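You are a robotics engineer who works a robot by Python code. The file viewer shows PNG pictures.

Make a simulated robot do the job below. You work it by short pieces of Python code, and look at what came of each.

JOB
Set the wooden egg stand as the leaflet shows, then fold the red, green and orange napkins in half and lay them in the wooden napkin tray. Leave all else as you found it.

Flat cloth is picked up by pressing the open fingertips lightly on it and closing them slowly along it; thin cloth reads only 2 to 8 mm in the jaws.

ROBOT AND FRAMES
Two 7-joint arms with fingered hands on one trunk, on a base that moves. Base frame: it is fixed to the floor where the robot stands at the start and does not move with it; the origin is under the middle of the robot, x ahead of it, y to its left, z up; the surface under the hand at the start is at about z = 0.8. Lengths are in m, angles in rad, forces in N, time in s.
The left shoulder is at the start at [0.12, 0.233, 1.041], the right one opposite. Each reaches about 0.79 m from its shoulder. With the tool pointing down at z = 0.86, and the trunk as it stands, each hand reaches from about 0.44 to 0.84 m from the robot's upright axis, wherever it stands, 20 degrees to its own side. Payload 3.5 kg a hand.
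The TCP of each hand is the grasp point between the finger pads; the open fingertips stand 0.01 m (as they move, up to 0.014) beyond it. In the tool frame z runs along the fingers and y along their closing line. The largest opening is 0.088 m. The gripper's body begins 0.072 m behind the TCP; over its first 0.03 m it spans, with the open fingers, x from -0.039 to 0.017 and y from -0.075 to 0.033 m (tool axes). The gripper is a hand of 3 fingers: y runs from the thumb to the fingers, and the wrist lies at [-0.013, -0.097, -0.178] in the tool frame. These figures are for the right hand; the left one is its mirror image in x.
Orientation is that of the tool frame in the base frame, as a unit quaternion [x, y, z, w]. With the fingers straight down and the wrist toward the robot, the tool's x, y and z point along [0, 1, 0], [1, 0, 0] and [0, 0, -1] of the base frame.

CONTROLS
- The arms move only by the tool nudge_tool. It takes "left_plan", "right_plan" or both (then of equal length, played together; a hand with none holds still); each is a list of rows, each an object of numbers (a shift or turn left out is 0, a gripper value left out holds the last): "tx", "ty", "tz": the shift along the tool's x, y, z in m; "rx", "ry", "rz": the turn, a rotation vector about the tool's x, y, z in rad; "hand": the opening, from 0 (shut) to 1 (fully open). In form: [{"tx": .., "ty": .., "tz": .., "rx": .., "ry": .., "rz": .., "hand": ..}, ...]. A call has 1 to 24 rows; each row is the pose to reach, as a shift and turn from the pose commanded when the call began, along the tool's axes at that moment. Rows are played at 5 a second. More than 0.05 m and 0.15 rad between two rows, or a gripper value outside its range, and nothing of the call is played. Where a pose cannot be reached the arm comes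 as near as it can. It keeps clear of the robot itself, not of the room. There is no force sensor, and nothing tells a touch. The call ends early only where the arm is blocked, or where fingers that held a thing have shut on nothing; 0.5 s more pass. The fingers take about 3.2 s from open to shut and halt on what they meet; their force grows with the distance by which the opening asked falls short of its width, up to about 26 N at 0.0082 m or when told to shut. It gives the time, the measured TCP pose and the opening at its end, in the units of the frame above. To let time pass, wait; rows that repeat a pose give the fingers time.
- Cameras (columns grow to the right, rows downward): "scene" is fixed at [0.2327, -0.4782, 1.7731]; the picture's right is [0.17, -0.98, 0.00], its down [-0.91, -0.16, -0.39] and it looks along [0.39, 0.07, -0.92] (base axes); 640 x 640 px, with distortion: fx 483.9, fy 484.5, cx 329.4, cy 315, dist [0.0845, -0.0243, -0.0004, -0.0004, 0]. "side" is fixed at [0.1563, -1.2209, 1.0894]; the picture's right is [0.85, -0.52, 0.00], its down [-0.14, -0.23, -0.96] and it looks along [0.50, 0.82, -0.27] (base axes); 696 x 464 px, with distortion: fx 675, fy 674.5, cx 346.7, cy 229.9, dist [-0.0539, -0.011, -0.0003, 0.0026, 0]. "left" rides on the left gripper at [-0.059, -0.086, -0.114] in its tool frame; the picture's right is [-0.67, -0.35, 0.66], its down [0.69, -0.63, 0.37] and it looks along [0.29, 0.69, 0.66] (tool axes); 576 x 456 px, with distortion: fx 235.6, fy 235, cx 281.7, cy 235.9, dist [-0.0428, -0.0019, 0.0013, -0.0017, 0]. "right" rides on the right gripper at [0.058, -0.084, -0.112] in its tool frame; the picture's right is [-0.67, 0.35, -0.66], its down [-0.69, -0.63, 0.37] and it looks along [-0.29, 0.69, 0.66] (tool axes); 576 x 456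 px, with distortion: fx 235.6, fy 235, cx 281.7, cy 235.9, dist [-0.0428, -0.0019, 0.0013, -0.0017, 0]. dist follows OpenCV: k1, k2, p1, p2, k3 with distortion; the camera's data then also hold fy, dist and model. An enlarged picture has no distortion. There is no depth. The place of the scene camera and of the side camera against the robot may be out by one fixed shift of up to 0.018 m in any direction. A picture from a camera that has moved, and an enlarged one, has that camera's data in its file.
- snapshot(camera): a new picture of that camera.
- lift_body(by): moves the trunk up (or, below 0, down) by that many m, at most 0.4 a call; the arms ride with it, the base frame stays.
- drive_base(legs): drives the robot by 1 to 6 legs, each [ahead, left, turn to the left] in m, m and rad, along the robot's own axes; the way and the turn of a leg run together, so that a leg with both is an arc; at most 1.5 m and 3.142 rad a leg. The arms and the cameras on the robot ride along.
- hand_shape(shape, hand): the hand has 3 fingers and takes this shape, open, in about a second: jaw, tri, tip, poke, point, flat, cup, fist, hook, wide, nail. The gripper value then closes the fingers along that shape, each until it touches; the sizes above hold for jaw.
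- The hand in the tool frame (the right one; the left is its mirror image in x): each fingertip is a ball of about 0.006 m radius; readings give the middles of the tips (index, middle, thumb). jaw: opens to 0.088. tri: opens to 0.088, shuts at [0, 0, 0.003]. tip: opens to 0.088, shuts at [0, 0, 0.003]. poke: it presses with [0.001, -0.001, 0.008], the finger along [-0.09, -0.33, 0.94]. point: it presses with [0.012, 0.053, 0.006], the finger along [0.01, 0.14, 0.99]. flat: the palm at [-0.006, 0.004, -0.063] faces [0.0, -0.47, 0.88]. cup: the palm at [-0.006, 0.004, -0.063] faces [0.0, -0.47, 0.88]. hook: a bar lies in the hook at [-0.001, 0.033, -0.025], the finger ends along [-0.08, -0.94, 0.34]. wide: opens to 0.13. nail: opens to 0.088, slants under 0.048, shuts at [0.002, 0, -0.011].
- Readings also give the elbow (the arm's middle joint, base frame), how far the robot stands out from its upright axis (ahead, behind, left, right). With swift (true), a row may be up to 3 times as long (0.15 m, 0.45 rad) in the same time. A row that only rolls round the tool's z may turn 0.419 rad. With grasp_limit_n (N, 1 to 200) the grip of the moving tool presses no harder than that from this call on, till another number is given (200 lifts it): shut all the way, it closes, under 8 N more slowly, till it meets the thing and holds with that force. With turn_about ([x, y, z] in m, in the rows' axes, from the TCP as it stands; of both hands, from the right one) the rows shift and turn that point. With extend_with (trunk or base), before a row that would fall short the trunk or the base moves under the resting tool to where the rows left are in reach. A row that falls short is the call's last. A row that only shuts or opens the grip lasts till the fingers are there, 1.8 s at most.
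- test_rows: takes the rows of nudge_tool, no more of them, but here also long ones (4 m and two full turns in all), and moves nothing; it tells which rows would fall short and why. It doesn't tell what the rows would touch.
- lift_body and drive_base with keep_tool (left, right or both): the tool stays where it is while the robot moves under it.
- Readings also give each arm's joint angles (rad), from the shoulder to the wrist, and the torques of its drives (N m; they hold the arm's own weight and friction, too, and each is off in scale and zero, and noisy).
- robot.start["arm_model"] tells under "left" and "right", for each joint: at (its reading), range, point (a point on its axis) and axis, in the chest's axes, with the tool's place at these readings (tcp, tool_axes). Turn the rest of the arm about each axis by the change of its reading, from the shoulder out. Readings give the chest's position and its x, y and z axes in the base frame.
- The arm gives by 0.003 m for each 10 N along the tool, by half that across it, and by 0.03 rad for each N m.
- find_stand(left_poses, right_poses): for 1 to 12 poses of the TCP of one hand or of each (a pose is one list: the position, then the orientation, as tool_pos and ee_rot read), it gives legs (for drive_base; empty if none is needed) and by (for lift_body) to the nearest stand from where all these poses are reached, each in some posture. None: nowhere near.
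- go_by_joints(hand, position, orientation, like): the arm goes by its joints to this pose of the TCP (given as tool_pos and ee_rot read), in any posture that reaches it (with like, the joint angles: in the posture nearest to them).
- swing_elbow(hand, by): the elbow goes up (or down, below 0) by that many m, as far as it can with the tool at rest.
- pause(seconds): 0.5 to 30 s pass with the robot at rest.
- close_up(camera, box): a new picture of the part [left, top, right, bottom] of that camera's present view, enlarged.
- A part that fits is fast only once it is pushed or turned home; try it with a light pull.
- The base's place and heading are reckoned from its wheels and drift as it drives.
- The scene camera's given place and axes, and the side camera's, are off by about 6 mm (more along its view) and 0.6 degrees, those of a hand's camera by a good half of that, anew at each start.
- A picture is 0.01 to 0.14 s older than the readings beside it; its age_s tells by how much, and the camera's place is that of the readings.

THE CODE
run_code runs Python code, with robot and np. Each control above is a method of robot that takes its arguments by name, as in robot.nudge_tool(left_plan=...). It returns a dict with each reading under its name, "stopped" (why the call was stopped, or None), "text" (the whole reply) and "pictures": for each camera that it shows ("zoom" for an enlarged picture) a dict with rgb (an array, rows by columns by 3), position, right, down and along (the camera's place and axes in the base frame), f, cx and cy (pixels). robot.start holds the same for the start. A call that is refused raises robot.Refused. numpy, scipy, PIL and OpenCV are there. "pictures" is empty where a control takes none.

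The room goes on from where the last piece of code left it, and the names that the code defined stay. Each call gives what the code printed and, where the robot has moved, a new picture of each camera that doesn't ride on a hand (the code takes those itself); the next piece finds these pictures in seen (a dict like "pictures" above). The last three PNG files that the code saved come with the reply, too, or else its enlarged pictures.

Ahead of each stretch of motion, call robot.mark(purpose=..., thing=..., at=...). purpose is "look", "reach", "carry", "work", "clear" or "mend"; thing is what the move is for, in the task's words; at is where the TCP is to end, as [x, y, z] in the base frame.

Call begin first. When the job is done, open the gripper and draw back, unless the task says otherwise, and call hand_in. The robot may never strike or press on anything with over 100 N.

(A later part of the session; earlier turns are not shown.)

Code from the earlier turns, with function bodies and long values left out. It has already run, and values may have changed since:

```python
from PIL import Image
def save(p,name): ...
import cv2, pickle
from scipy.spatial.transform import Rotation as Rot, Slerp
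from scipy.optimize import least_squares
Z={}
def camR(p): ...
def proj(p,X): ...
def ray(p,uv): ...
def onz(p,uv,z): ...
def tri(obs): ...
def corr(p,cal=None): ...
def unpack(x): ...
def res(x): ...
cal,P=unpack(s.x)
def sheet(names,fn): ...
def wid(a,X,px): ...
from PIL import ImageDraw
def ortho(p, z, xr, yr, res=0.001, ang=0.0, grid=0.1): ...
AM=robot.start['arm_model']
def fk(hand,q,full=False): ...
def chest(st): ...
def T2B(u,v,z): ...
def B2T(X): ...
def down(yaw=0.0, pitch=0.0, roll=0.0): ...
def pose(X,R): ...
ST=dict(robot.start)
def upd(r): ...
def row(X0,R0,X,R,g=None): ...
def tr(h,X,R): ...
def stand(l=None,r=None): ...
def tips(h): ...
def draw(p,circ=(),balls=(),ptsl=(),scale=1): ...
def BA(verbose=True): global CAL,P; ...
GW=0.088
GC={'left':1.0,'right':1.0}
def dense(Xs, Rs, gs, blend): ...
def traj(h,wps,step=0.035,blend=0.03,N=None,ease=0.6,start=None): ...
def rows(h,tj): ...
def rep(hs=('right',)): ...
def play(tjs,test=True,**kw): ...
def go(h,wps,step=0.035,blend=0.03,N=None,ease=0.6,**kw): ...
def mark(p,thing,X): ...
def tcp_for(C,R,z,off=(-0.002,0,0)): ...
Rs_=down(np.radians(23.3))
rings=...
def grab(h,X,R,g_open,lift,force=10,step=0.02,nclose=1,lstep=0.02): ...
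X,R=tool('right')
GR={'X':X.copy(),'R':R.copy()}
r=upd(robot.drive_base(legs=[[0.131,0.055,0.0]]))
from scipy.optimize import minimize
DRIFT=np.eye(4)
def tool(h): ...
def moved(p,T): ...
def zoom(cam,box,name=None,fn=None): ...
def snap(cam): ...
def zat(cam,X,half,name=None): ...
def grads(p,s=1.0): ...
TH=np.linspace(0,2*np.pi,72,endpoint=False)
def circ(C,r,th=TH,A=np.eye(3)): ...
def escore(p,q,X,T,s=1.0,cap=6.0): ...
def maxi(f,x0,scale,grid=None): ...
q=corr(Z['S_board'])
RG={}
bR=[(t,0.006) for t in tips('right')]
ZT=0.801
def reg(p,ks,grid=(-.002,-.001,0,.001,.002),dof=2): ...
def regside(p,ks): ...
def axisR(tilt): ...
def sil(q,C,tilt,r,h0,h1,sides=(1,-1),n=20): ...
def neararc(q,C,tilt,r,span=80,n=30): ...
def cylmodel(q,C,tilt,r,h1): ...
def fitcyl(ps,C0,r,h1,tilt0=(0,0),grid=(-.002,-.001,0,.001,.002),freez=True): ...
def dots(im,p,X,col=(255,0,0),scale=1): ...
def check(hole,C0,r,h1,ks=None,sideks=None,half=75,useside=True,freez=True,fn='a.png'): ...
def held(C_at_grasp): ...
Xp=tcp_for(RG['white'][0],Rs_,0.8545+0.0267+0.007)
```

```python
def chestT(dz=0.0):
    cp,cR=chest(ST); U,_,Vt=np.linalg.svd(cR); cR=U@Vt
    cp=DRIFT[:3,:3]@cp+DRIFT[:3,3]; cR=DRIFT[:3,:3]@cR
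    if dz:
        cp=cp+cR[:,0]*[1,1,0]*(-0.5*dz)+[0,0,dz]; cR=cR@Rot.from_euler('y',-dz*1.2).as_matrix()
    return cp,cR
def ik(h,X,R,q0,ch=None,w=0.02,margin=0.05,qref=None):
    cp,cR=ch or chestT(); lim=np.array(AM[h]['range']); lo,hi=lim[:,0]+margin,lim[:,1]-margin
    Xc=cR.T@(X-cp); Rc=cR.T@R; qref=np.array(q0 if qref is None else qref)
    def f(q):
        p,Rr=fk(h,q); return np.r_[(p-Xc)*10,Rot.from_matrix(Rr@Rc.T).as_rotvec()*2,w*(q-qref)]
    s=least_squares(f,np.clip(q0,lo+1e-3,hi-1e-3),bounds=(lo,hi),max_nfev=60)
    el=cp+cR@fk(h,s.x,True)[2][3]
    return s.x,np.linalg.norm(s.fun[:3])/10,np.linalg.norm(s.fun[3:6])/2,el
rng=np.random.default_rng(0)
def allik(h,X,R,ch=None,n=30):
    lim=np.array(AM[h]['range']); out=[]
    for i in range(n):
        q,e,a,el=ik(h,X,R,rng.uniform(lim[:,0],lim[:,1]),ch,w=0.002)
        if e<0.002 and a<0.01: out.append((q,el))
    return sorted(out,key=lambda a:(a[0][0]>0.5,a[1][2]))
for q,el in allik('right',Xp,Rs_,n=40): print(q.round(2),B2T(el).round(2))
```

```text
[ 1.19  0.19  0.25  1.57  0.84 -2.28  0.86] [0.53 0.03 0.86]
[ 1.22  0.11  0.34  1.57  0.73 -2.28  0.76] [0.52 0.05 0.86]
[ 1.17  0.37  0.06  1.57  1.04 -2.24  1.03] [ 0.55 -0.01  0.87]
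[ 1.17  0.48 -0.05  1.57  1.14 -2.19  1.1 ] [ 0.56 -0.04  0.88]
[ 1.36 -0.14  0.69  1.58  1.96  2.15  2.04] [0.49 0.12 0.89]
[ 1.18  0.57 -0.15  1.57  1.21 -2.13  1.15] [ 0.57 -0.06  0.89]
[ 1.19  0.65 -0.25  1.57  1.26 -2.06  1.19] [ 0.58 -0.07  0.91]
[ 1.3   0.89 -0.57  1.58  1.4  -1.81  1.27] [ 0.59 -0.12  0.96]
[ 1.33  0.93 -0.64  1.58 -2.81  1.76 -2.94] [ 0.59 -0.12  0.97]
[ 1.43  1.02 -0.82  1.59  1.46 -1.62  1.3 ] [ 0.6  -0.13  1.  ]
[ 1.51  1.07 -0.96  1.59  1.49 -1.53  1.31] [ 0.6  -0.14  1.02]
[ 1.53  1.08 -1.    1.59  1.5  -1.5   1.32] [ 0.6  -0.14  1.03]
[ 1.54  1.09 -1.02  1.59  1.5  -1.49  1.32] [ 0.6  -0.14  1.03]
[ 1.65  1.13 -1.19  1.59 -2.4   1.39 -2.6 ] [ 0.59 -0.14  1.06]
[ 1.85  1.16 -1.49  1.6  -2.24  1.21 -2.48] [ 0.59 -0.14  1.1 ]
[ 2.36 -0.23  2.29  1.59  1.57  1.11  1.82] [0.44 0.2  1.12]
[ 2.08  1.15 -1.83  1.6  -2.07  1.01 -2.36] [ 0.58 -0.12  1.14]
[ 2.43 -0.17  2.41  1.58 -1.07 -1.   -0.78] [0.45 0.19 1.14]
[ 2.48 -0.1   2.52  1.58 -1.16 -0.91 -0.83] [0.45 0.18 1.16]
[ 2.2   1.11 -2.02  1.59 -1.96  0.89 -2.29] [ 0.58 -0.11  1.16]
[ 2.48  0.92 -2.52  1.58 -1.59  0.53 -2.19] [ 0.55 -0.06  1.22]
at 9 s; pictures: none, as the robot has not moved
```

```python
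qn=np.array(ST['right_joint angles'])
for dz in (0,-0.1):
  for yaw in (23,45,60,80):
    R=down(np.radians(yaw)); X=tcp_for(RG['white'][0],R,0.865)
    q,e,a,el=ik('right',X,R,qn,chestT(dz),w=0.004,margin=0.03); print(dz,yaw,q.round(2),round(e,4),round(a,3),B2T(el).round(2))
def jpath(h,q0,q1,ch=None):
    cp,cR=ch or chestT()
    for t in np.linspace(0,1,11):
        p,R,ps,_=fk(h,q0+(q1-q0)*t,True); print('  %.1f'%t,B2T(cp+cR@p).round(3),B2T(cR@R[:,2]).round(2),B2T(cp+cR@ps[3]).round(2))
q1,e,a,el=ik('right',Xp+[0,0,0.06],Rs_,[1.5,1.08,-1,1.59,1.5,-1.5,1.32]); print(q1.round(2)); jpath('right',qn,q1)
R=down(0); q2,e,a,el=ik('right',tcp_for(P['pepper'],R,0.93),R,[1.5,1.08,-1,1.59,1.5,-1.5,1.32]); print(q2.round(2)); jpath('right',qn,q2)
```

```text
0 23 [-1.12  2.54  1.32  1.61  1.48 -0.83  1.29] 0.0342 0.117 [ 0.55 -0.16  1.12]
0 45 [-1.12  2.54  1.28  1.52  1.79 -0.63  0.6 ] 0.0288 0.093 [ 0.55 -0.16  1.12]
0 60 [-1.12  2.54  1.26  1.46  2.15 -0.59  0.03] 0.0305 0.102 [ 0.55 -0.16  1.12]
0 80 [-1.12  2.54  1.24  1.39  2.6  -0.68 -0.61] 0.0389 0.143 [ 0.55 -0.16  1.12]
-0.1 23 [-0.7   2.54  1.25  1.58  1.87 -1.18  1.26] 0.0 0.0 [ 0.58 -0.13  1.07]
-0.1 45 [-0.67  2.5   1.17  1.52  2.12 -0.95  0.6 ] 0.0 0.0 [ 0.57 -0.14  1.07]
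-0.1 60 [-0.81  2.49  1.32  1.43  2.32 -1.01  0.19] 0.0 0.0 [ 0.58 -0.14  1.05]
-0.1 80 [-0.99  2.53  1.55  1.25  2.57 -1.23 -0.25] 0.0 0.0 [ 0.59 -0.13  1.02]
[ 1.64  1.1  -0.97  1.55  1.63 -1.62  1.31]
  0.0 [0.701 0.103 0.914] [ 0.01  0.   -1.  ] [ 0.5  -0.19  1.2 ]
  0.1 [0.749 0.035 0.963] [ 0.12  0.01 -0.99] [ 0.47 -0.23  1.2 ]
  0.2 [ 0.777 -0.031  0.994] [ 0.19  0.03 -0.98] [ 0.46 -0.27  1.19]
  0.3 [ 0.793 -0.082  1.003] [ 0.2   0.07 -0.98] [ 0.45 -0.3   1.16]
  0.4 [ 0.803 -0.111  0.991] [ 0.19  0.13 -0.97] [ 0.45 -0.31  1.12]
  0.5 [ 0.813 -0.112  0.968] [ 0.14  0.19 -0.97] [ 0.46 -0.32  1.09]
  0.6 [ 0.821 -0.084  0.943] [ 0.08  0.23 -0.97] [ 0.49 -0.3   1.05]
  0.7 [ 0.827 -0.034  0.925] [ 0.01  0.24 -0.97] [ 0.52 -0.28  1.03]
  0.8 [0.825 0.032 0.919] [-0.04  0.21 -0.98] [ 0.55 -0.24  1.03]
  0.9 [0.816 0.103 0.927] [-0.05  0.12 -0.99] [ 0.58 -0.19  1.03]
  1.0 [0.799 0.17  0.948] [ 0.  0. -1.] [ 0.6  -0.13  1.06]
[ 1.61  2.34 -1.48  2.02  1.82 -0.96  0.84]
  0.0 [0.701 0.103 0.914] [ 0.01  0.   -1.  ] [ 0.5  -0.19  1.2 ]
  0.1 [0.723 0.058 0.936] [ 0.08 -0.08 -0.99] [ 0.48 -0.2   1.22]
  0.2 [0.74 0.01 0.96] [ 0.14 -0.15 -0.98] [ 0.46 -0.21  1.23]
  0.3 [ 0.751 -0.041  0.983] [ 0.17 -0.2  -0.97] [ 0.43 -0.23  1.24]
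  0.4 [ 0.754 -0.09   1.001] [ 0.18 -0.23 -0.96] [ 0.41 -0.25  1.24]
  0.5 [ 0.75  -0.136  1.011] [ 0.17 -0.23 -0.96] [ 0.39 -0.26  1.24]
  0.6 [ 0.742 -0.177  1.011] [ 0.15 -0.22 -0.96] [ 0.37 -0.28  1.23]
  0.7 [ 0.732 -0.209  1.002] [ 0.12 -0.19 -0.97] [ 0.35 -0.3   1.21]
  0.8 [ 0.721 -0.231  0.983] [ 0.09 -0.13 -0.99] [ 0.34 -0.32  1.19]
  0.9 [ 0.71  -0.241  0.959] [ 0.05 -0.07 -1.  ] [ 0.34 -0.33  1.17]
  1.0 [ 0.7   -0.239  0.93 ] [-0. -0. -1.] [ 0.33 -0.34  1.15]
at 9 s; pictures: none, as the robot has not moved
```

```python
r=upd(robot.lift_body(by=-0.1,keep_tool='right')); print(r['stopped'],ST['chest position'],ST['chest axes'],ST['trunk travel left (down, up)'],ST['stands out']); rep(('right','left'))
qn=np.array(ST['right_joint angles'])
for yaw in (23,35,45,60):
    R=down(np.radians(yaw)); X=tcp_for(RG['white'][0],R,0.865)
    q,e,a,el=ik('right',X,R,qn,w=0.004,margin=0.03); print(yaw,q.round(2),round(e,4),round(a,3),B2T(el).round(2))
    tj=traj('right',[(X+[-0.01,0,0.04],R),(X+[0,0,0.024],R),(X,R)],step=0.03)
    print(robot.test_rows(right_plan=rows('right',tj))['text'].split('\n')[0])
```

```text
None [0.2497, 0.0552, 0.9096] [[0.8794, -0.001, -0.4761], [0.0016, 1.0, 0.0009], [0.4761, -0.0015, 0.8794]] [-0.021, 0.433] [0.64, 0.26, 0.37, 0.54]
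right uvz [0.7039 0.1034 0.9104] yaw 23.2 tilt [ 0.003  0.003 -1.   ] w 0.0251 q [-0.    2.24  0.96  2.01  2.11 -1.44  1.42] elbow [ 0.521 -0.219  1.065]
left uvz [0.6193 0.3516 0.9369] yaw 23.2 tilt [-0.002  0.005 -1.   ] w 0.0878 q [ 2.52  0.93 -1.34  1.81  2.12 -1.96  2.06] elbow [0.362 0.559 1.071]
stopped None t 10.8
23 [-0.42  2.54  1.07  1.59  1.99 -1.16  1.22] 0.0 0.0 [ 0.57 -0.13  1.06]
every row is in reach
35 [-0.43  2.5   1.05  1.56  2.08 -1.04  0.89] 0.0 0.0 [ 0.57 -0.14  1.06]
every row is in reach
45 [-0.49  2.48  1.13  1.52  2.18 -1.02  0.61] 0.0 0.0 [ 0.57 -0.14  1.05]
every row is in reach
60 [-0.61  2.46  1.26  1.43  2.38 -1.07  0.21] 0.0 0.0 [ 0.58 -0.14  1.03]
every row is in reach
at 11 s; pictures: scene, side
```

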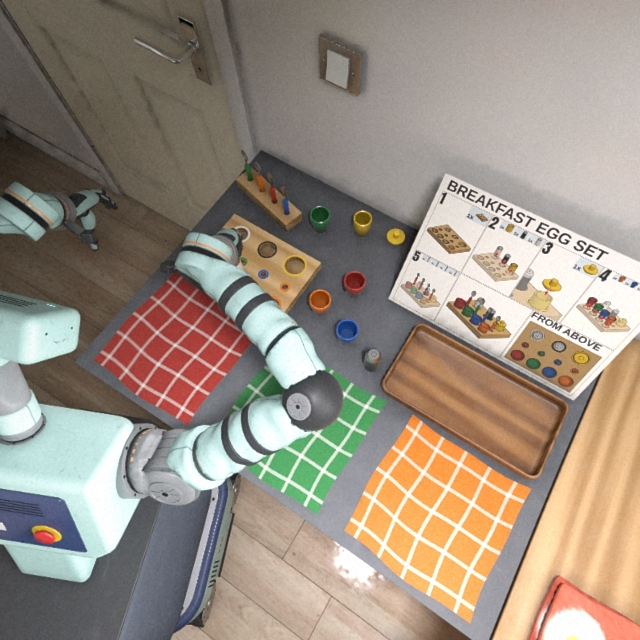

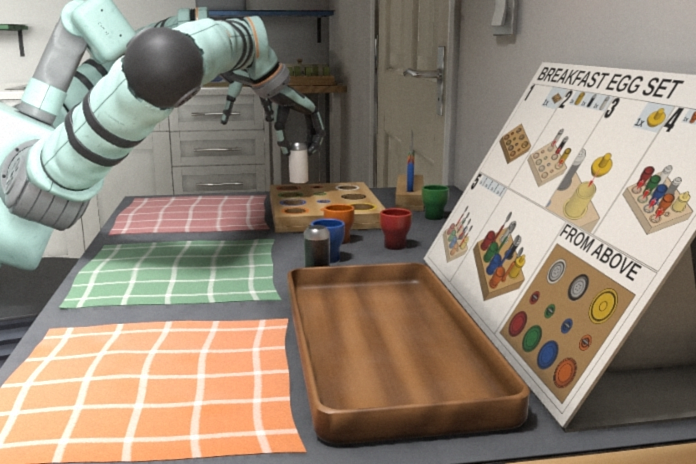

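```python
a=zoom('side',[0,120,200,330]); b=zoom('scene',[0,380,260,600])
edge=np.array([T2B(0.376,v,0.801) for v in np.arange(-0.4,0.29,0.01)])
sheet([dots(a['rgb'],a,edge),dots(b['rgb'],b,edge)],'a.png')
cp,cR=chestT(); print(B2T(cp), B2T(cp+fk('right',ST['right_joint angles'],True)[2]@cR.T).round(3))
```

```text
[(460, 696, 3), (640, 640, 3)]
[0.20750195 0.14946595 0.9096    ] [[ 0.304  0.004  0.893]
 [ 0.331 -0.058  0.893]
 [ 0.383 -0.112  0.942]
 [ 0.521 -0.217  1.065]
 [ 0.566 -0.135  1.086]
 [ 0.614  0.053  1.091]
 [ 0.645  0.066  1.048]]
at 11 s; pictures: a.png
```

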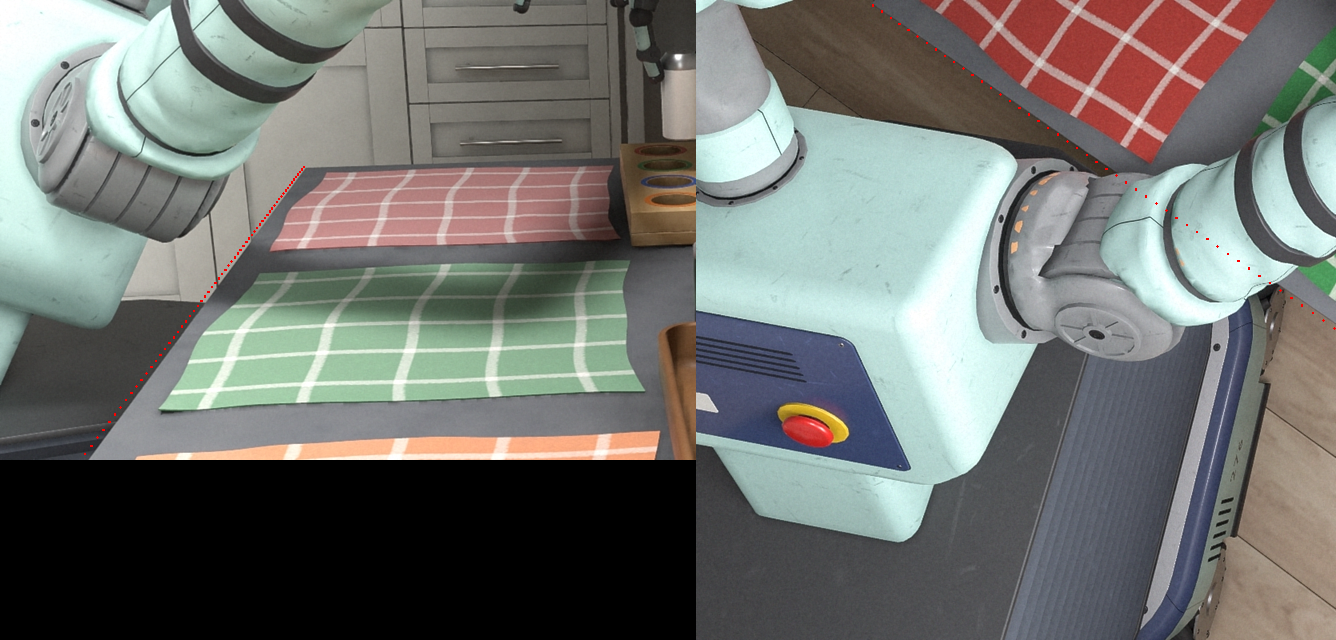

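```python
Rp=down(np.radians(40))
Xp=tcp_for(RG['white'][0],Rp,0.8545+0.0267+0.007)
mark('carry','salt shaker',Xp-[0,0,0.023])
go('right',[(Xp+[-0.01,0,0.018],Rp),(Xp,Rp)],step=0.03)
C,t=check('white',held(np.r_[P['salt'][:2],ZT]),0.016,0.035)
```

```text
right uvz [0.7993 0.1707 0.8882] yaw 39.9 tilt [-0.001  0.002 -1.   ] w 0.0249 q [-0.36  2.5   1.03  1.52  2.22 -1.07  0.73] elbow [ 0.561 -0.138  1.069]
stopped None t 12.5
cam shifts [-0.0005  0.0012  0.    ] [-0.0003  0.     -0.    ]
foot-hole uvz [ 0.0011 -0.0002  0.0069] tilt deg [ 0.  -0.8]
[(454, 576, 3), (460, 696, 3)]
at 12 s; pictures: scene, side, a.png
```

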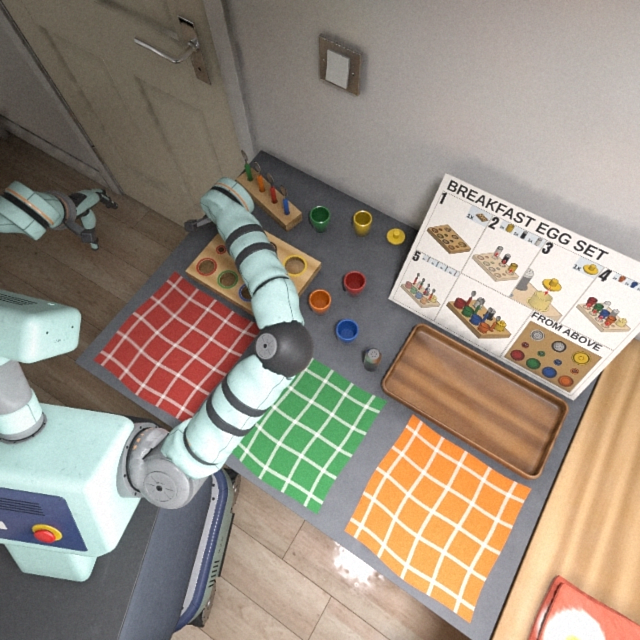

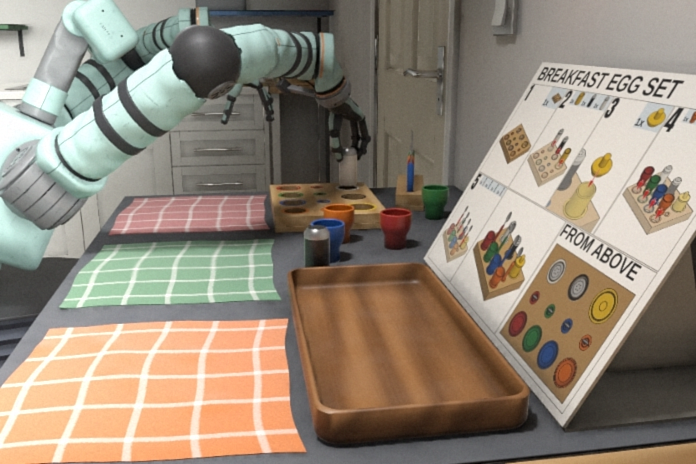

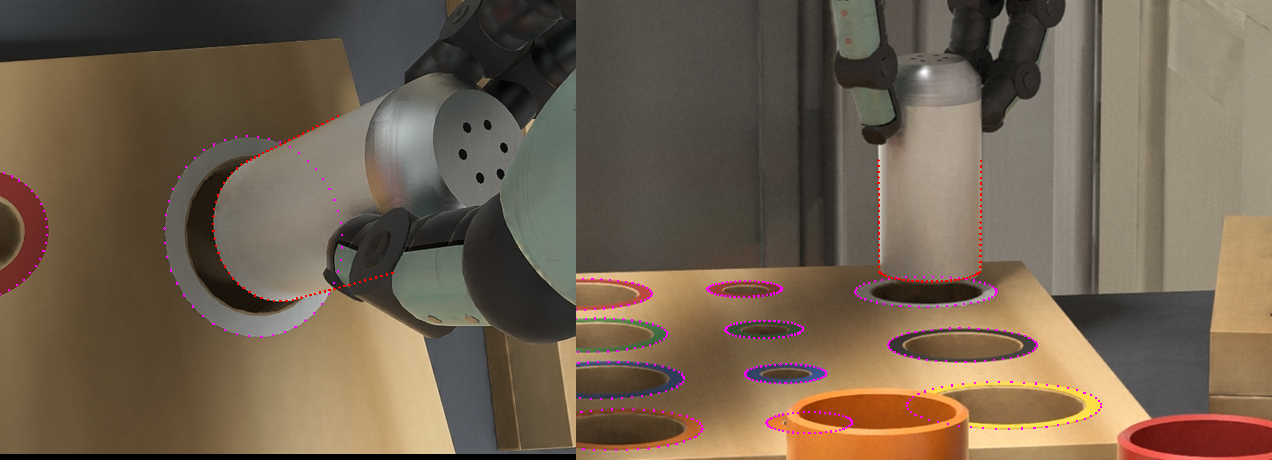

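```python
a,d=reg(Z['R3_board'],['red','green','blue','orange','white','sred','sorange'],dof=3); print(B2T(d))
q=corr(a)
for k in ('green','blue','orange','white','sorange'):
    H=RG[k][0]; rs=np.arange(RG[k][1]-0.007,RG[k][1]-0.003,0.0001)
    sc_=[escore(a,q,*circ(H,r),1.0) for r in rs]; 
    pk=[round(rs[i],4) for i in range(1,len(rs)-1) if sc_[i]>sc_[i-1] and sc_[i]>sc_[i+1]]
    r=RG[k][1]-0.0047
    w=H-q['position']; t0=np.arctan2(w[1],w[0]); zs=np.arange(0.008,0.024,0.0002)
    s2=[escore(a,q,*circ(H-[0,0,z],r,t0+np.linspace(-1,1,30)),1.0) for z in zs]
    print(k,pk,zs[np.argmax(s2)].round(4))
```

```text
[-0.0002045   0.00100557 -0.0005022 ]
green [np.float64(0.0174), np.float64(0.0187)] 0.016
blue [np.float64(0.0176), np.float64(0.0186)] 0.0162
orange [np.float64(0.0176)] 0.0162
white [np.float64(0.0175)] 0.0164
sorange [np.float64(0.0066)] 0.0146
at 12 s; pictures: none, as the robot has not moved
```

```python
def insert(C,H,depth=0.0157,t=None,step=0.008):
    X,R=tool('right'); d=np.r_[(H-C)[:2],0]; dz=C[2]-H[2]
    R2=R; X2=X+d
    if t is not None:
        A=axisR(t).T; R2=A@R; X2=C+d+A@(X-C)
    tj=[(X2-[0,0,dz*0.3],R2,0.0),(X2-[0,0,dz*0.8],R2,0.0)]
    n=int(np.ceil((dz*0.2+depth)/step))
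    for e in np.sin(np.linspace(0,1,n+2)[1:]*np.pi/2)**1.2: tj.append((X2-[0,0,dz*0.8+(dz*0.2+depth)*e],R2,0.0))
    return play({'right':tj})
def look(H,fn='a.png',half=75,extra=()):
    a=zat('right',H+[0,0,0.01],half); b=zat('side',H+[0,0,0.015],58)
    sheet([draw(a,extra),draw(b,extra)],fn); Z['la'],Z['lb']=a,b
insert(C,RG['white'][0]); print(ST['right_fingertips'])
look(RG['white'][0],extra=[(RG['white'][0]+[0,0,0.0675-0.016],0.0105)])
```

```text
right uvz [0.7979 0.1716 0.8662] yaw 39.9 tilt [ 0.     0.002 -1.   ] w 0.0247 q [-0.38  2.5   1.01  1.57  2.16 -1.    0.75] elbow [ 0.564 -0.139  1.065]
stopped None t 13.9
[[0.0051, 0.0166, 0.0029], [-0.0095, 0.0169, 0.0032], [-0.0001, -0.0208, 0.0022]]
[(454, 576, 3), (460, 696, 3)]
at 14 s; pictures: scene, side, a.png
```

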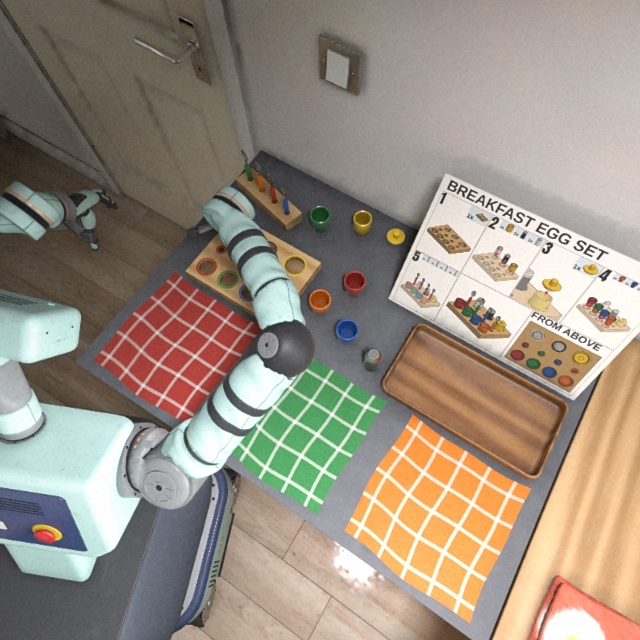

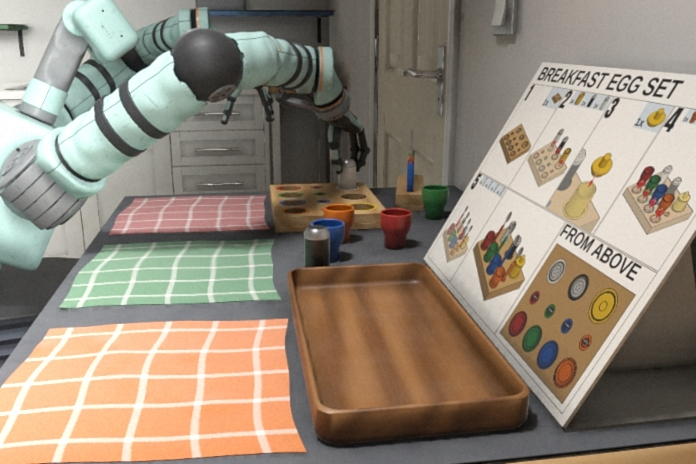

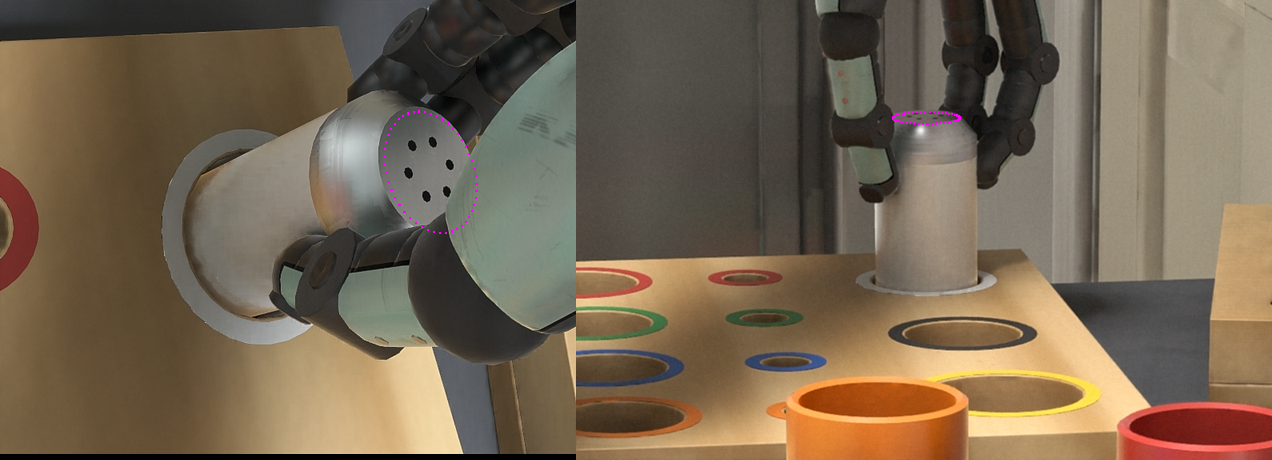

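```python
def ikel(h,X,R,q0,ez,ch=None,margin=0.04):
    cp,cR=ch or chestT(); lim=np.array(AM[h]['range']); lo,hi=lim[:,0]+margin,lim[:,1]-margin
    Xc=cR.T@(X-cp); Rc=cR.T@R
    def f(q):
        p,Rr,ps,_=fk(h,q,True); return np.r_[(p-Xc)*10,Rot.from_matrix(Rr@Rc.T).as_rotvec()*2,0.3*((cp+cR@ps[3])[2]-ez),0.001*(q-q0)]
    s=least_squares(f,np.clip(q0,lo+1e-3,hi-1e-3),bounds=(lo,hi),max_nfev=80)
    return s.x,np.linalg.norm(s.fun[:3])/10,np.linalg.norm(s.fun[3:6])/2,cp+cR@fk(h,s.x,True)[2][3]
TG=[('pepper',0.895,0),('black',0.866,15),('pot',0.838,0),('yellow',0.848,5),('knob',0.822,-20),('knob',0.822,-10),('knob',0.87,-10),('cred',0.845,0),('red',0.855,30),('cgreen',0.845,10),('cblue',0.845,0),('orange',0.855,10),('hgreen',0.88,10),('hgreen',0.92,10),('hblue',0.88,0),('sred',0.88,25),('sorange',0.88,15)]
for k,z,yaw in TG:
    R=down(np.radians(yaw)); X=tcp_for(P[k],R,z)
    for ez in (0.98,1.05):
        q,e,a,el=ikel('right',X,R,np.array([2.0,1.1,-1.2,1.6,1.7,-1.6,1.3]),ez); print(k,yaw,q.round(2),round(e,4),round(a,3),B2T(el).round(2))
```

```text
pepper 0 [ 2.17  2.53 -1.35  2.    2.12 -1.56  0.86] 0.0 0.0 [ 0.35 -0.33  0.97]
pepper 0 [ 2.16  2.53 -1.35  2.    2.12 -1.55  0.86] 0.0003 0.001 [ 0.35 -0.33  0.97]
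black 15 [ 1.98  1.54 -1.1   1.89  1.84 -1.69  1.51] 0.0 0.0 [ 0.6  -0.2   0.98]
black 15 [ 2.68  1.54 -1.99  1.89  1.84 -1.34  1.43] 0.0 0.0 [ 0.57 -0.2   1.05]
pot 0 [ 2.08  1.44 -1.46  1.06  1.83 -1.31  0.92] 0.0 0.0 [ 0.62 -0.17  0.98]
pot 0 [ 2.61  1.31 -2.48  1.05  2.26 -0.92  0.73] 0.0 0.0 [ 0.6  -0.14  1.05]
yellow 5 [ 1.83  1.74 -1.04  1.98  1.81 -1.65  1.57] 0.0 0.0 [ 0.56 -0.25  0.98]
yellow 5 [ 2.93  1.71 -2.3   1.97  1.76 -1.37  1.51] 0.0 0.0 [ 0.54 -0.24  1.04]
knob -20 [ 2.12  1.4  -1.65  0.84  1.82 -1.3   1.09] 0.0 0.0 [ 0.62 -0.16  0.98]
knob -20 [ 2.49  1.28 -2.53  0.83  2.29 -1.    0.94] 0.0 0.0 [ 0.62 -0.13  1.03]
knob -10 [ 2.11  1.43 -1.65  0.84  1.91 -1.21  0.84] 0.0 0.0 [ 0.62 -0.17  0.98]
knob -10 [ 2.49  1.31 -2.53  0.83  2.4  -0.93  0.66] 0.0 0.0 [ 0.61 -0.14  1.03]
knob -10 [ 2.07  1.39 -1.34  0.73  1.81 -1.43  0.83] 0.0 0.0 [ 0.62 -0.16  0.98]
knob -10 [ 2.54  1.28 -2.53  0.72  2.49 -1.07  0.63] 0.0 0.0 [ 0.61 -0.13  1.04]
cred 0 [ 2.6   2.02 -1.94  1.83  1.78 -1.43  1.17] 0.0 0.0 [ 0.5  -0.29  0.98]
cred 0 [ 0.85  2.18 -0.43  1.78  1.96 -1.07  1.05] 0.0 0.0 [ 0.48 -0.27  1.05]
red 30 [ 2.03  1.38 -1.07  2.16  1.88 -1.76  1.71] 0.0 0.0 [ 0.62 -0.16  0.98]
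red 30 [ 2.55  1.43 -1.71  2.16  1.82 -1.41  1.62] 0.0 0.0 [ 0.59 -0.16  1.05]
cgreen 10 [ 2.06  1.44 -1.35  1.34  1.79 -1.39  1.06] 0.0 0.0 [ 0.62 -0.17  0.98]
cgreen 10 [ 2.61  1.38 -2.22  1.34  2.   -1.03  0.94] 0.0 0.0 [ 0.6  -0.15  1.05]
cblue 0 [ 2.13  2.4  -1.45  2.17  1.89 -1.4   1.12] 0.0 0.0 [ 0.39 -0.33  0.98]
cblue 0 [ 1.57  2.48 -1.12  2.16  1.95 -1.05  1.  ] 0.0 0.0 [ 0.37 -0.3   1.05]
orange 10 [ 2.93  1.99 -2.06  2.38  1.9  -1.72  1.69] 0.0 0.0 [ 0.5  -0.29  0.99]
orange 10 [ 1.08  2.17 -0.28  2.33  1.96 -1.35  1.55] 0.0 0.0 [ 0.47 -0.28  1.05]
hgreen 10 [ 2.19  0.8  -1.21  0.77  1.66 -1.6   1.17] 0.0 0.0 [0.64 0.02 0.98]
hgreen 10 [ 2.53  0.74 -2.24  0.76  2.37 -1.16  0.99] 0.0 0.0 [0.61 0.03 1.05]
hgreen 10 [ 2.18  0.67 -0.79  0.61  1.4  -1.79  1.09] 0.0 0.0 [0.64 0.05 0.98]
hgreen 10 [ 2.53  0.71 -2.14  0.61  2.4  -1.31  0.95] 0.0 0.0 [0.61 0.05 1.05]
hblue 0 [ 2.09  1.24 -1.19  1.34  1.74 -1.77  1.52] 0.0 0.0 [ 0.64 -0.12  0.98]
hblue 0 [ 2.52  1.25 -1.91  1.34  1.91 -1.4   1.43] 0.0 0.0 [ 0.61 -0.11  1.05]
sred 25 [ 2.04  1.33 -1.05  1.94  1.9  -1.82  1.64] 0.0 0.0 [ 0.63 -0.15  0.98]
sred 25 [ 2.53  1.39 -1.68  1.95  1.89 -1.46  1.54] 0.0 0.0 [ 0.6  -0.15  1.05]
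sorange 15 [ 1.16  1.85 -0.21  2.09  2.01 -1.68  1.43] 0.0 0.0 [ 0.53 -0.28  0.98]
sorange 15 [ 2.93  1.91 -2.08  2.14  1.91 -1.57  1.39] 0.0 0.0 [ 0.52 -0.28  1.  ]
at 14 s; pictures: none, as the robot has not moved
```

```python
def release(h,w,up,step=0.02):
    X,R=tool(h); g=w/GW
    tj=[(X,R,g)]
    GC[h]=g
    tj+=traj(h,[(X+[0,0,up],R,w)],step=step,ease=0.3)
    return tj
def rel_and_go(w,wps,step=0.04,blend=0.03,h='right'):
    X,R=tool(h); g=w/GW; GC[h]=g
    tj=[(X,R,g)]+traj(h,wps,step=step,blend=blend)
    if len(tj)>24: tj=[(X,R,g)]+traj(h,wps,step=step,blend=blend,N=23)
    return play({h:tj})
X,R=tool('right')
Rg=down(np.radians(5)); Xg=tcp_for(P['pepper'],Rg,0.855)
mark('clear','salt shaker',X+[0,0,0.05])
GC['right']=0.05/GW
play({'right':[(X,R,0.05/GW)]+[(X+[0,0,d],R,0.05/GW) for d in (0.008,0.022,0.04)]})
mark('reach','pepper shaker',Xg)
go('right',[(X+T2B(-0.02,-0.04,0.06),R),(Xg+[0,0,0.07],Rg,0.054),(Xg+[0,0,0.04],Rg,0.054)],step=0.04,blend=0.04)
def precheck(C,circs,half=90,side=True):
    a=zat('right',C,half); b=zat('side',C,58); bR=[(t,0.006) for t in tips('right')]
    sheet([draw(a,circs,bR),draw(b,circs,bR)],'a.png'); Z['pa'],Z['pb']=a,b
precheck(P['pepper']-[0,0,0.02],[(P['pepper'],0.0105),(np.r_[P['pepper'][:2],ZT],0.016)])
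```

```text
right uvz [0.7982 0.1712 0.9052] yaw 39.9 tilt [-0.001  0.002 -1.   ] w 0.05 q [-0.36  2.51  1.07  1.49  2.25 -1.13  0.73] elbow [ 0.561 -0.137  1.071]
stopped None t 16.2
right uvz [ 0.7013 -0.2389  0.8959] yaw 5.3 tilt [ 0.004 -0.005 -1.   ] w 0.0541 q [-0.1   1.35  1.4   1.92  2.19 -2.24  1.14] elbow [ 0.424 -0.345  0.866]
stopped None t 19.7
[(454, 576, 3), (460, 696, 3)]
at 20 s; pictures: scene, side, a.png
```

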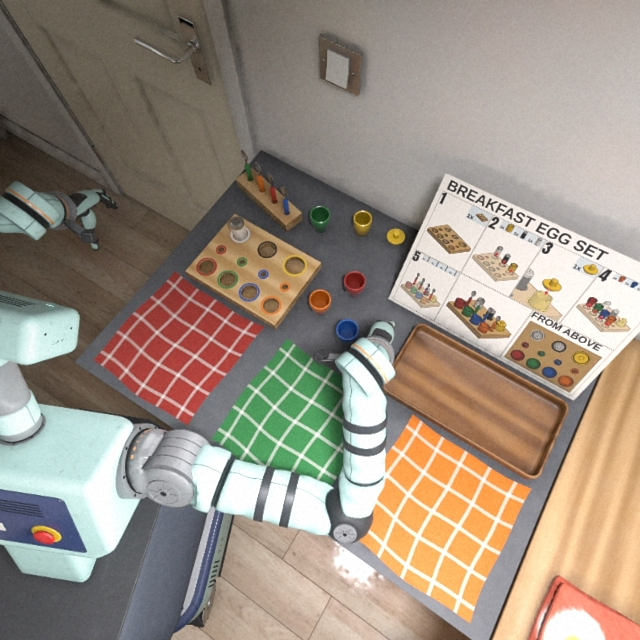

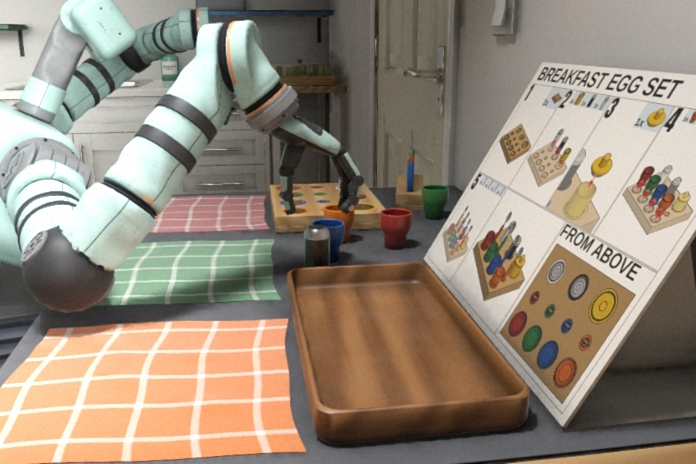

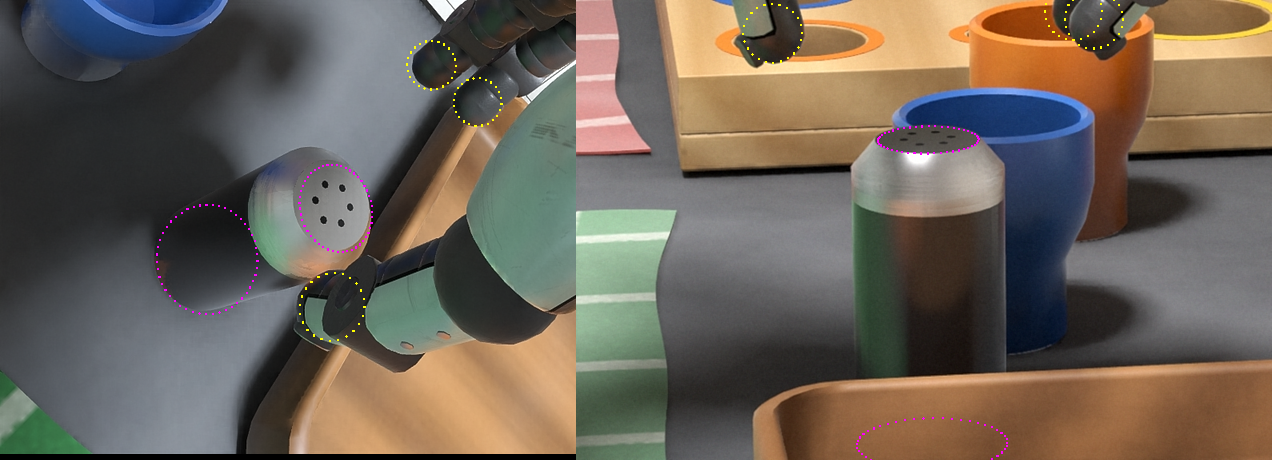

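```python
def jac(h,q):
    p,R,ps,ax=fk(h,q,True); return p,R,np.vstack([np.cross(ax,p-ps).T,ax.T]),ps
def simq(h,q,tj,ch=None,wt=None,sub=4):
    cp,cR=ch or chestT(); q=np.array(q,float); lim=np.array(AM[h]['range']); out=[]
    Wi=np.diag(1/np.array(wt if wt is not None else np.ones(7)))
    for X,R,*_ in tj:
        Xc=cR.T@(X-cp); Rc=cR.T@R
        for it in range(12):
            p,Rr,J,ps=jac(h,q); e=np.r_[Xc-p,Rot.from_matrix(Rc@Rr.T).as_rotvec()]
            if it<sub: e=e/(sub-it)
            dq=Wi@J.T@np.linalg.solve(J@Wi@J.T+1e-5*np.eye(6),e); q=np.clip(q+dq,lim[:,0]+.02,lim[:,1]-.02)
        out.append((q.copy(),cp+cR@fk(h,q,True)[2][3],np.linalg.norm(e[:3])))
    return out
def fkw(h,q,ch=None):
    cp,cR=ch or chestT(); p,R=fk(h,q); return cp+cR@p,cR@R
def line(h,qa,qb,ch=None,n=20):
    (Xa,Ra),(Xb,Rb)=fkw(h,qa,ch),fkw(h,qb,ch); sl=Slerp([0,1],Rot.from_matrix(np.array([Ra,Rb])))
    return [(Xa+(Xb-Xa)*t,sl([t]).as_matrix()[0]) for t in np.linspace(0,1,n+1)[1:]]
DATA=[([-0.34,1.539,0.859,2.435,1.74,-1.489,1.244],[-0.42,2.37,0.69,2.15,1.54,-0.9,1.58]),
([-0.42,2.37,0.69,2.15,1.54,-0.9,1.58],[-0.58,2.41,0.71,2.15,1.34,-0.85,1.72]),
([0,2.24,0.96,2.01,2.11,-1.44,1.42],[-0.36,2.5,1.03,1.52,2.22,-1.07,0.73]),
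([-0.36,2.51,1.07,1.49,2.25,-1.13,0.73],[-0.1,1.35,1.4,1.92,2.19,-2.24,1.14])]
for qa,qb in DATA:
    o=simq('right',qa,line('right',qa,qb)); print(o[-1][0].round(2),qb)
```

```text
[-0.44  2.36  0.71  2.15  1.54 -0.92  1.58] [-0.42, 2.37, 0.69, 2.15, 1.54, -0.9, 1.58]
[-0.56  2.42  0.68  2.15  1.34 -0.83  1.73] [-0.58, 2.41, 0.71, 2.15, 1.34, -0.85, 1.72]
[-0.38  2.49  1.07  1.52  2.21 -1.09  0.74] [-0.36, 2.5, 1.03, 1.52, 2.22, -1.07, 0.73]
[-0.15  1.35  1.42  1.92  2.18 -2.19  1.11] [-0.1, 1.35, 1.4, 1.92, 2.19, -2.24, 1.14]
at 20 s; pictures: none, as the robot has not moved
```

```python
def selfm(h,q,ez,ch=None):
    cp,cR=ch or chestT(); q=np.array(q,float); X,R=fkw(h,q,ch); lim=np.array(AM[h]['range'])
    for i in range(400):
        p,Rr,J,ps=jac(h,q); n=np.linalg.svd(J)[2][-1]; z0=(cp+cR@ps[3])[2]
        dz=(cp+cR@fk(h,q+1e-3*n,True)[2][3])[2]-z0
        if abs(ez-z0)<0.002: break
        q2=q+0.02*n*np.sign(dz)*np.sign(ez-z0)
        if (q2<lim[:,0]+.04).any() or (q2>lim[:,1]-.04).any(): break
        q=simq(h,q2,[(X,R)],ch,sub=1)[0][0]
    return q
def seq(q,items,ch=None,verbose=True):
    for nm,wps in items:
        st=fkw('right',q,ch); tj=traj('right',wps,step=0.03,start=st); o=simq('right',q,tj,ch); q=o[-1][0]
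        if verbose: print('  %-8s'%nm,q.round(2),'elbow',B2T(o[-1][1]).round(2),'min z %.3f'%min(a[1][2] for a in o),'err %.4f'%max(a[2] for a in o))
    return q
def wp(k,z,yaw): R=down(np.radians(yaw)); return (tcp_for(P[k],R,z),R)
def pp(a,za,ya,b,zb,yb,top):
    return [(a,[wp(a,top,ya),wp(a,za,ya)]),(b,[wp(a,top,ya),wp(b,top,yb),wp(b,zb,yb)]),]
ITEMS=[('pepper',[wp('pepper',0.855,5)]),('black',[wp('pepper',0.925,5),wp('black',0.925,15),wp('black',0.866,15)]),('up',[wp('black',0.905,15)])]
ITEMS+=pp('pot',0.838,0,'yellow',0.848,5,0.89)+pp('knob',0.822,-15,'yellow',0.875,0,0.89)+pp('cred',0.845,0,'red',0.855,25,0.92)+pp('cgreen',0.845,10,'green',0.855,20,0.92)+pp('cblue',0.845,0,'blue',0.855,10,0.91)+pp('hgreen',0.88,10,'sgreen',0.88,20,0.96)
qn=np.array(ST['right_joint angles'])
for ez in (0.92,0.96,1.0):
    q=selfm('right',qn,ez); print(ez,q.round(2)); seq(q,ITEMS)
```

```text
0.92 [-0.55  1.37  1.6   1.92  2.12 -1.85  0.96]
  pepper   [-0.5   1.3   1.45  1.99  2.01 -1.74  0.92] elbow [ 0.37 -0.36  0.9 ] min z 0.899 err 0.0000
  black    [-0.77  2.29  1.53  1.72  1.85 -1.47  1.4 ] elbow [ 0.57 -0.19  1.02] min z 0.904 err 0.0000
  up       [-0.7   2.31  1.56  1.64  1.95 -1.57  1.37] elbow [ 0.57 -0.19  1.03] min z 1.021 err 0.0000
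  pot      [-1.    2.51  1.55  0.73  1.93 -1.25  0.76] elbow [ 0.6  -0.14  0.98] min z 0.981 err 0.0000
  yellow   [-0.79  2.11  1.49  1.82  1.8  -1.5   1.5 ] elbow [ 0.54 -0.24  1.01] min z 0.985 err 0.0000
  knob     [-1.06  2.55  1.63  0.05  2.08 -1.3   0.29] elbow [ 0.61 -0.13  0.97] min z 0.971 err 0.1239
  yellow   [-1.11  2.16  1.94  1.79  1.83 -1.76  1.64] elbow [ 0.56 -0.23  0.99] min z 0.973 err 0.4891
  cred     [-1.13  1.86  1.74  1.7   1.8  -1.36  1.16] elbow [ 0.49 -0.29  1.  ] min z 0.993 err 0.0000
  red      [-0.98  2.44  1.88  2.    1.83 -1.7   1.72] elbow [ 0.59 -0.16  1.  ] min z 0.996 err 0.0000
  cgreen   [-1.13  2.47  1.89  1.1   1.75 -1.4   0.96] elbow [ 0.6  -0.15  0.97] min z 0.971 err 0.0023
  green    [-0.95  2.26  1.83  2.11  1.86 -1.68  1.74] elbow [ 0.57 -0.2   1.  ] min z 0.974 err 0.0000
  cblue    [-0.93  1.5   1.62  2.08  1.85 -1.45  1.2 ] elbow [ 0.4  -0.35  0.98] min z 0.976 err 0.0000
  blue     [-1.04  2.1   1.91  2.2   1.89 -1.78  1.86] elbow [ 0.54 -0.24  1.  ] min z 0.977 err 0.0000
  hgreen   [-0.84  2.55  1.57  0.81  1.87 -1.44  1.19] elbow [ 0.6  -0.12  1.01] min z 0.997 err 0.3088
  sgreen   [-0.68  2.3   1.53  1.88  1.91 -1.53  1.5 ] elbow [ 0.57 -0.19  1.03] min z 1.011 err 0.2431
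0.96 [-0.85  1.35  1.73  1.92  2.11 -1.62  0.85]
  pepper   [-0.81  1.31  1.58  1.99  2.   -1.49  0.82] elbow [ 0.35 -0.36  0.95] min z 0.946 err 0.0000
  black    [-1.04  2.31  1.86  1.72  1.8  -1.6   1.43] elbow [ 0.58 -0.19  0.99] min z 0.949 err 0.0000
  up       [-0.96  2.33  1.89  1.65  1.9  -1.7   1.41] elbow [ 0.58 -0.19  1.  ] min z 0.997 err 0.0000
  pot      [-1.13  2.52  1.87  0.73  1.76 -1.35  0.79] elbow [ 0.61 -0.14  0.97] min z 0.967 err 0.0050
  yellow   [-1.06  2.12  1.79  1.83  1.77 -1.57  1.52] elbow [ 0.55 -0.24  0.99] min z 0.971 err 0.0039
  knob     [-0.97  2.55  1.83  0.05  1.82 -1.22  0.18] elbow [ 0.6  -0.12  0.99] min z 0.985 err 0.1362
  yellow   [-1.11  2.16  1.94  1.79  1.83 -1.76  1.64] elbow [ 0.56 -0.23  0.99] min z 0.980 err 0.0373
  cred     [-1.13  1.86  1.74  1.7   1.8  -1.36  1.16] elbow [ 0.49 -0.29  1.  ] min z 0.993 err 0.0000
  red      [-0.98  2.44  1.88  2.    1.83 -1.7   1.72] elbow [ 0.59 -0.16  1.  ] min z 0.996 err 0.0000
  cgreen   [-1.13  2.47  1.89  1.1   1.75 -1.4   0.96] elbow [ 0.6  -0.15  0.97] min z 0.971 err 0.0023
  green    [-0.95  2.26  1.83  2.11  1.86 -1.68  1.74] elbow [ 0.57 -0.2   1.  ] min z 0.974 err 0.0000
  cblue    [-0.93  1.5   1.62  2.08  1.85 -1.45  1.2 ] elbow [ 0.4  -0.35  0.98] min z 0.976 err 0.0000
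  blue     [-1.04  2.1   1.91  2.2   1.89 -1.78  1.86] elbow [ 0.54 -0.24  1.  ] min z 0.977 err 0.0000
  hgreen   [-0.84  2.55  1.57  0.81  1.87 -1.44  1.19] elbow [ 0.6  -0.12  1.01] min z 0.997 err 0.3088
  sgreen   [-0.68  2.3   1.53  1.88  1.91 -1.53  1.5 ] elbow [ 0.57 -0.19  1.03] min z 1.011 err 0.2431
1.0 [-1.1   1.32  1.83  1.93  2.13 -1.43  0.76]
  pepper   [-1.06  1.3   1.68  1.99  2.01 -1.3   0.75] elbow [ 0.34 -0.35  0.99] min z 0.985 err 0.0000
  black    [-1.13  2.32  1.98  1.72  1.79 -1.64  1.44] elbow [ 0.58 -0.19  0.98] min z 0.982 err 0.0005
  up       [-1.05  2.34  2.01  1.65  1.88 -1.76  1.43] elbow [ 0.58 -0.18  0.99] min z 0.988 err 0.0000
  pot      [-1.13  2.52  1.88  0.73  1.75 -1.35  0.79] elbow [ 0.61 -0.14  0.97] min z 0.967 err 0.0110
  yellow   [-1.07  2.12  1.8   1.83  1.77 -1.57  1.52] elbow [ 0.55 -0.24  0.99] min z 0.972 err 0.0054
  knob     [-0.97  2.55  1.84  0.05  1.81 -1.22  0.16] elbow [ 0.6  -0.12  0.99] min z 0.985 err 0.1385
  yellow   [-1.11  2.16  1.94  1.79  1.83 -1.76  1.64] elbow [ 0.56 -0.23  0.99] min z 0.980 err 0.0970
  cred     [-1.13  1.86  1.74  1.7   1.8  -1.36  1.16] elbow [ 0.49 -0.29  1.  ] min z 0.993 err 0.0000
  red      [-0.98  2.44  1.88  2.    1.83 -1.7   1.72] elbow [ 0.59 -0.16  1.  ] min z 0.996 err 0.0000
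  cgreen   [-1.13  2.47  1.89  1.1   1.75 -1.4   0.96] elbow [ 0.6  -0.15  0.97] min z 0.971 err 0.0023
  green    [-0.95  2.26  1.83  2.11  1.86 -1.68  1.74] elbow [ 0.57 -0.2   1.  ] min z 0.974 err 0.0000
  cblue    [-0.93  1.5   1.62  2.08  1.85 -1.45  1.2 ] elbow [ 0.4  -0.35  0.98] min z 0.976 err 0.0000
  blue     [-1.04  2.1   1.91  2.2   1.89 -1.78  1.86] elbow [ 0.54 -0.24  1.  ] min z 0.977 err 0.0000
  hgreen   [-0.84  2.55  1.57  0.81  1.87 -1.44  1.19] elbow [ 0.6  -0.12  1.01] min z 0.997 err 0.3088
  sgreen   [-0.68  2.3   1.53  1.88  1.91 -1.53  1.5 ] elbow [ 0.57 -0.19  1.03] min z 1.011 err 0.2431
at 20 s; pictures: none, as the robot has not moved
```

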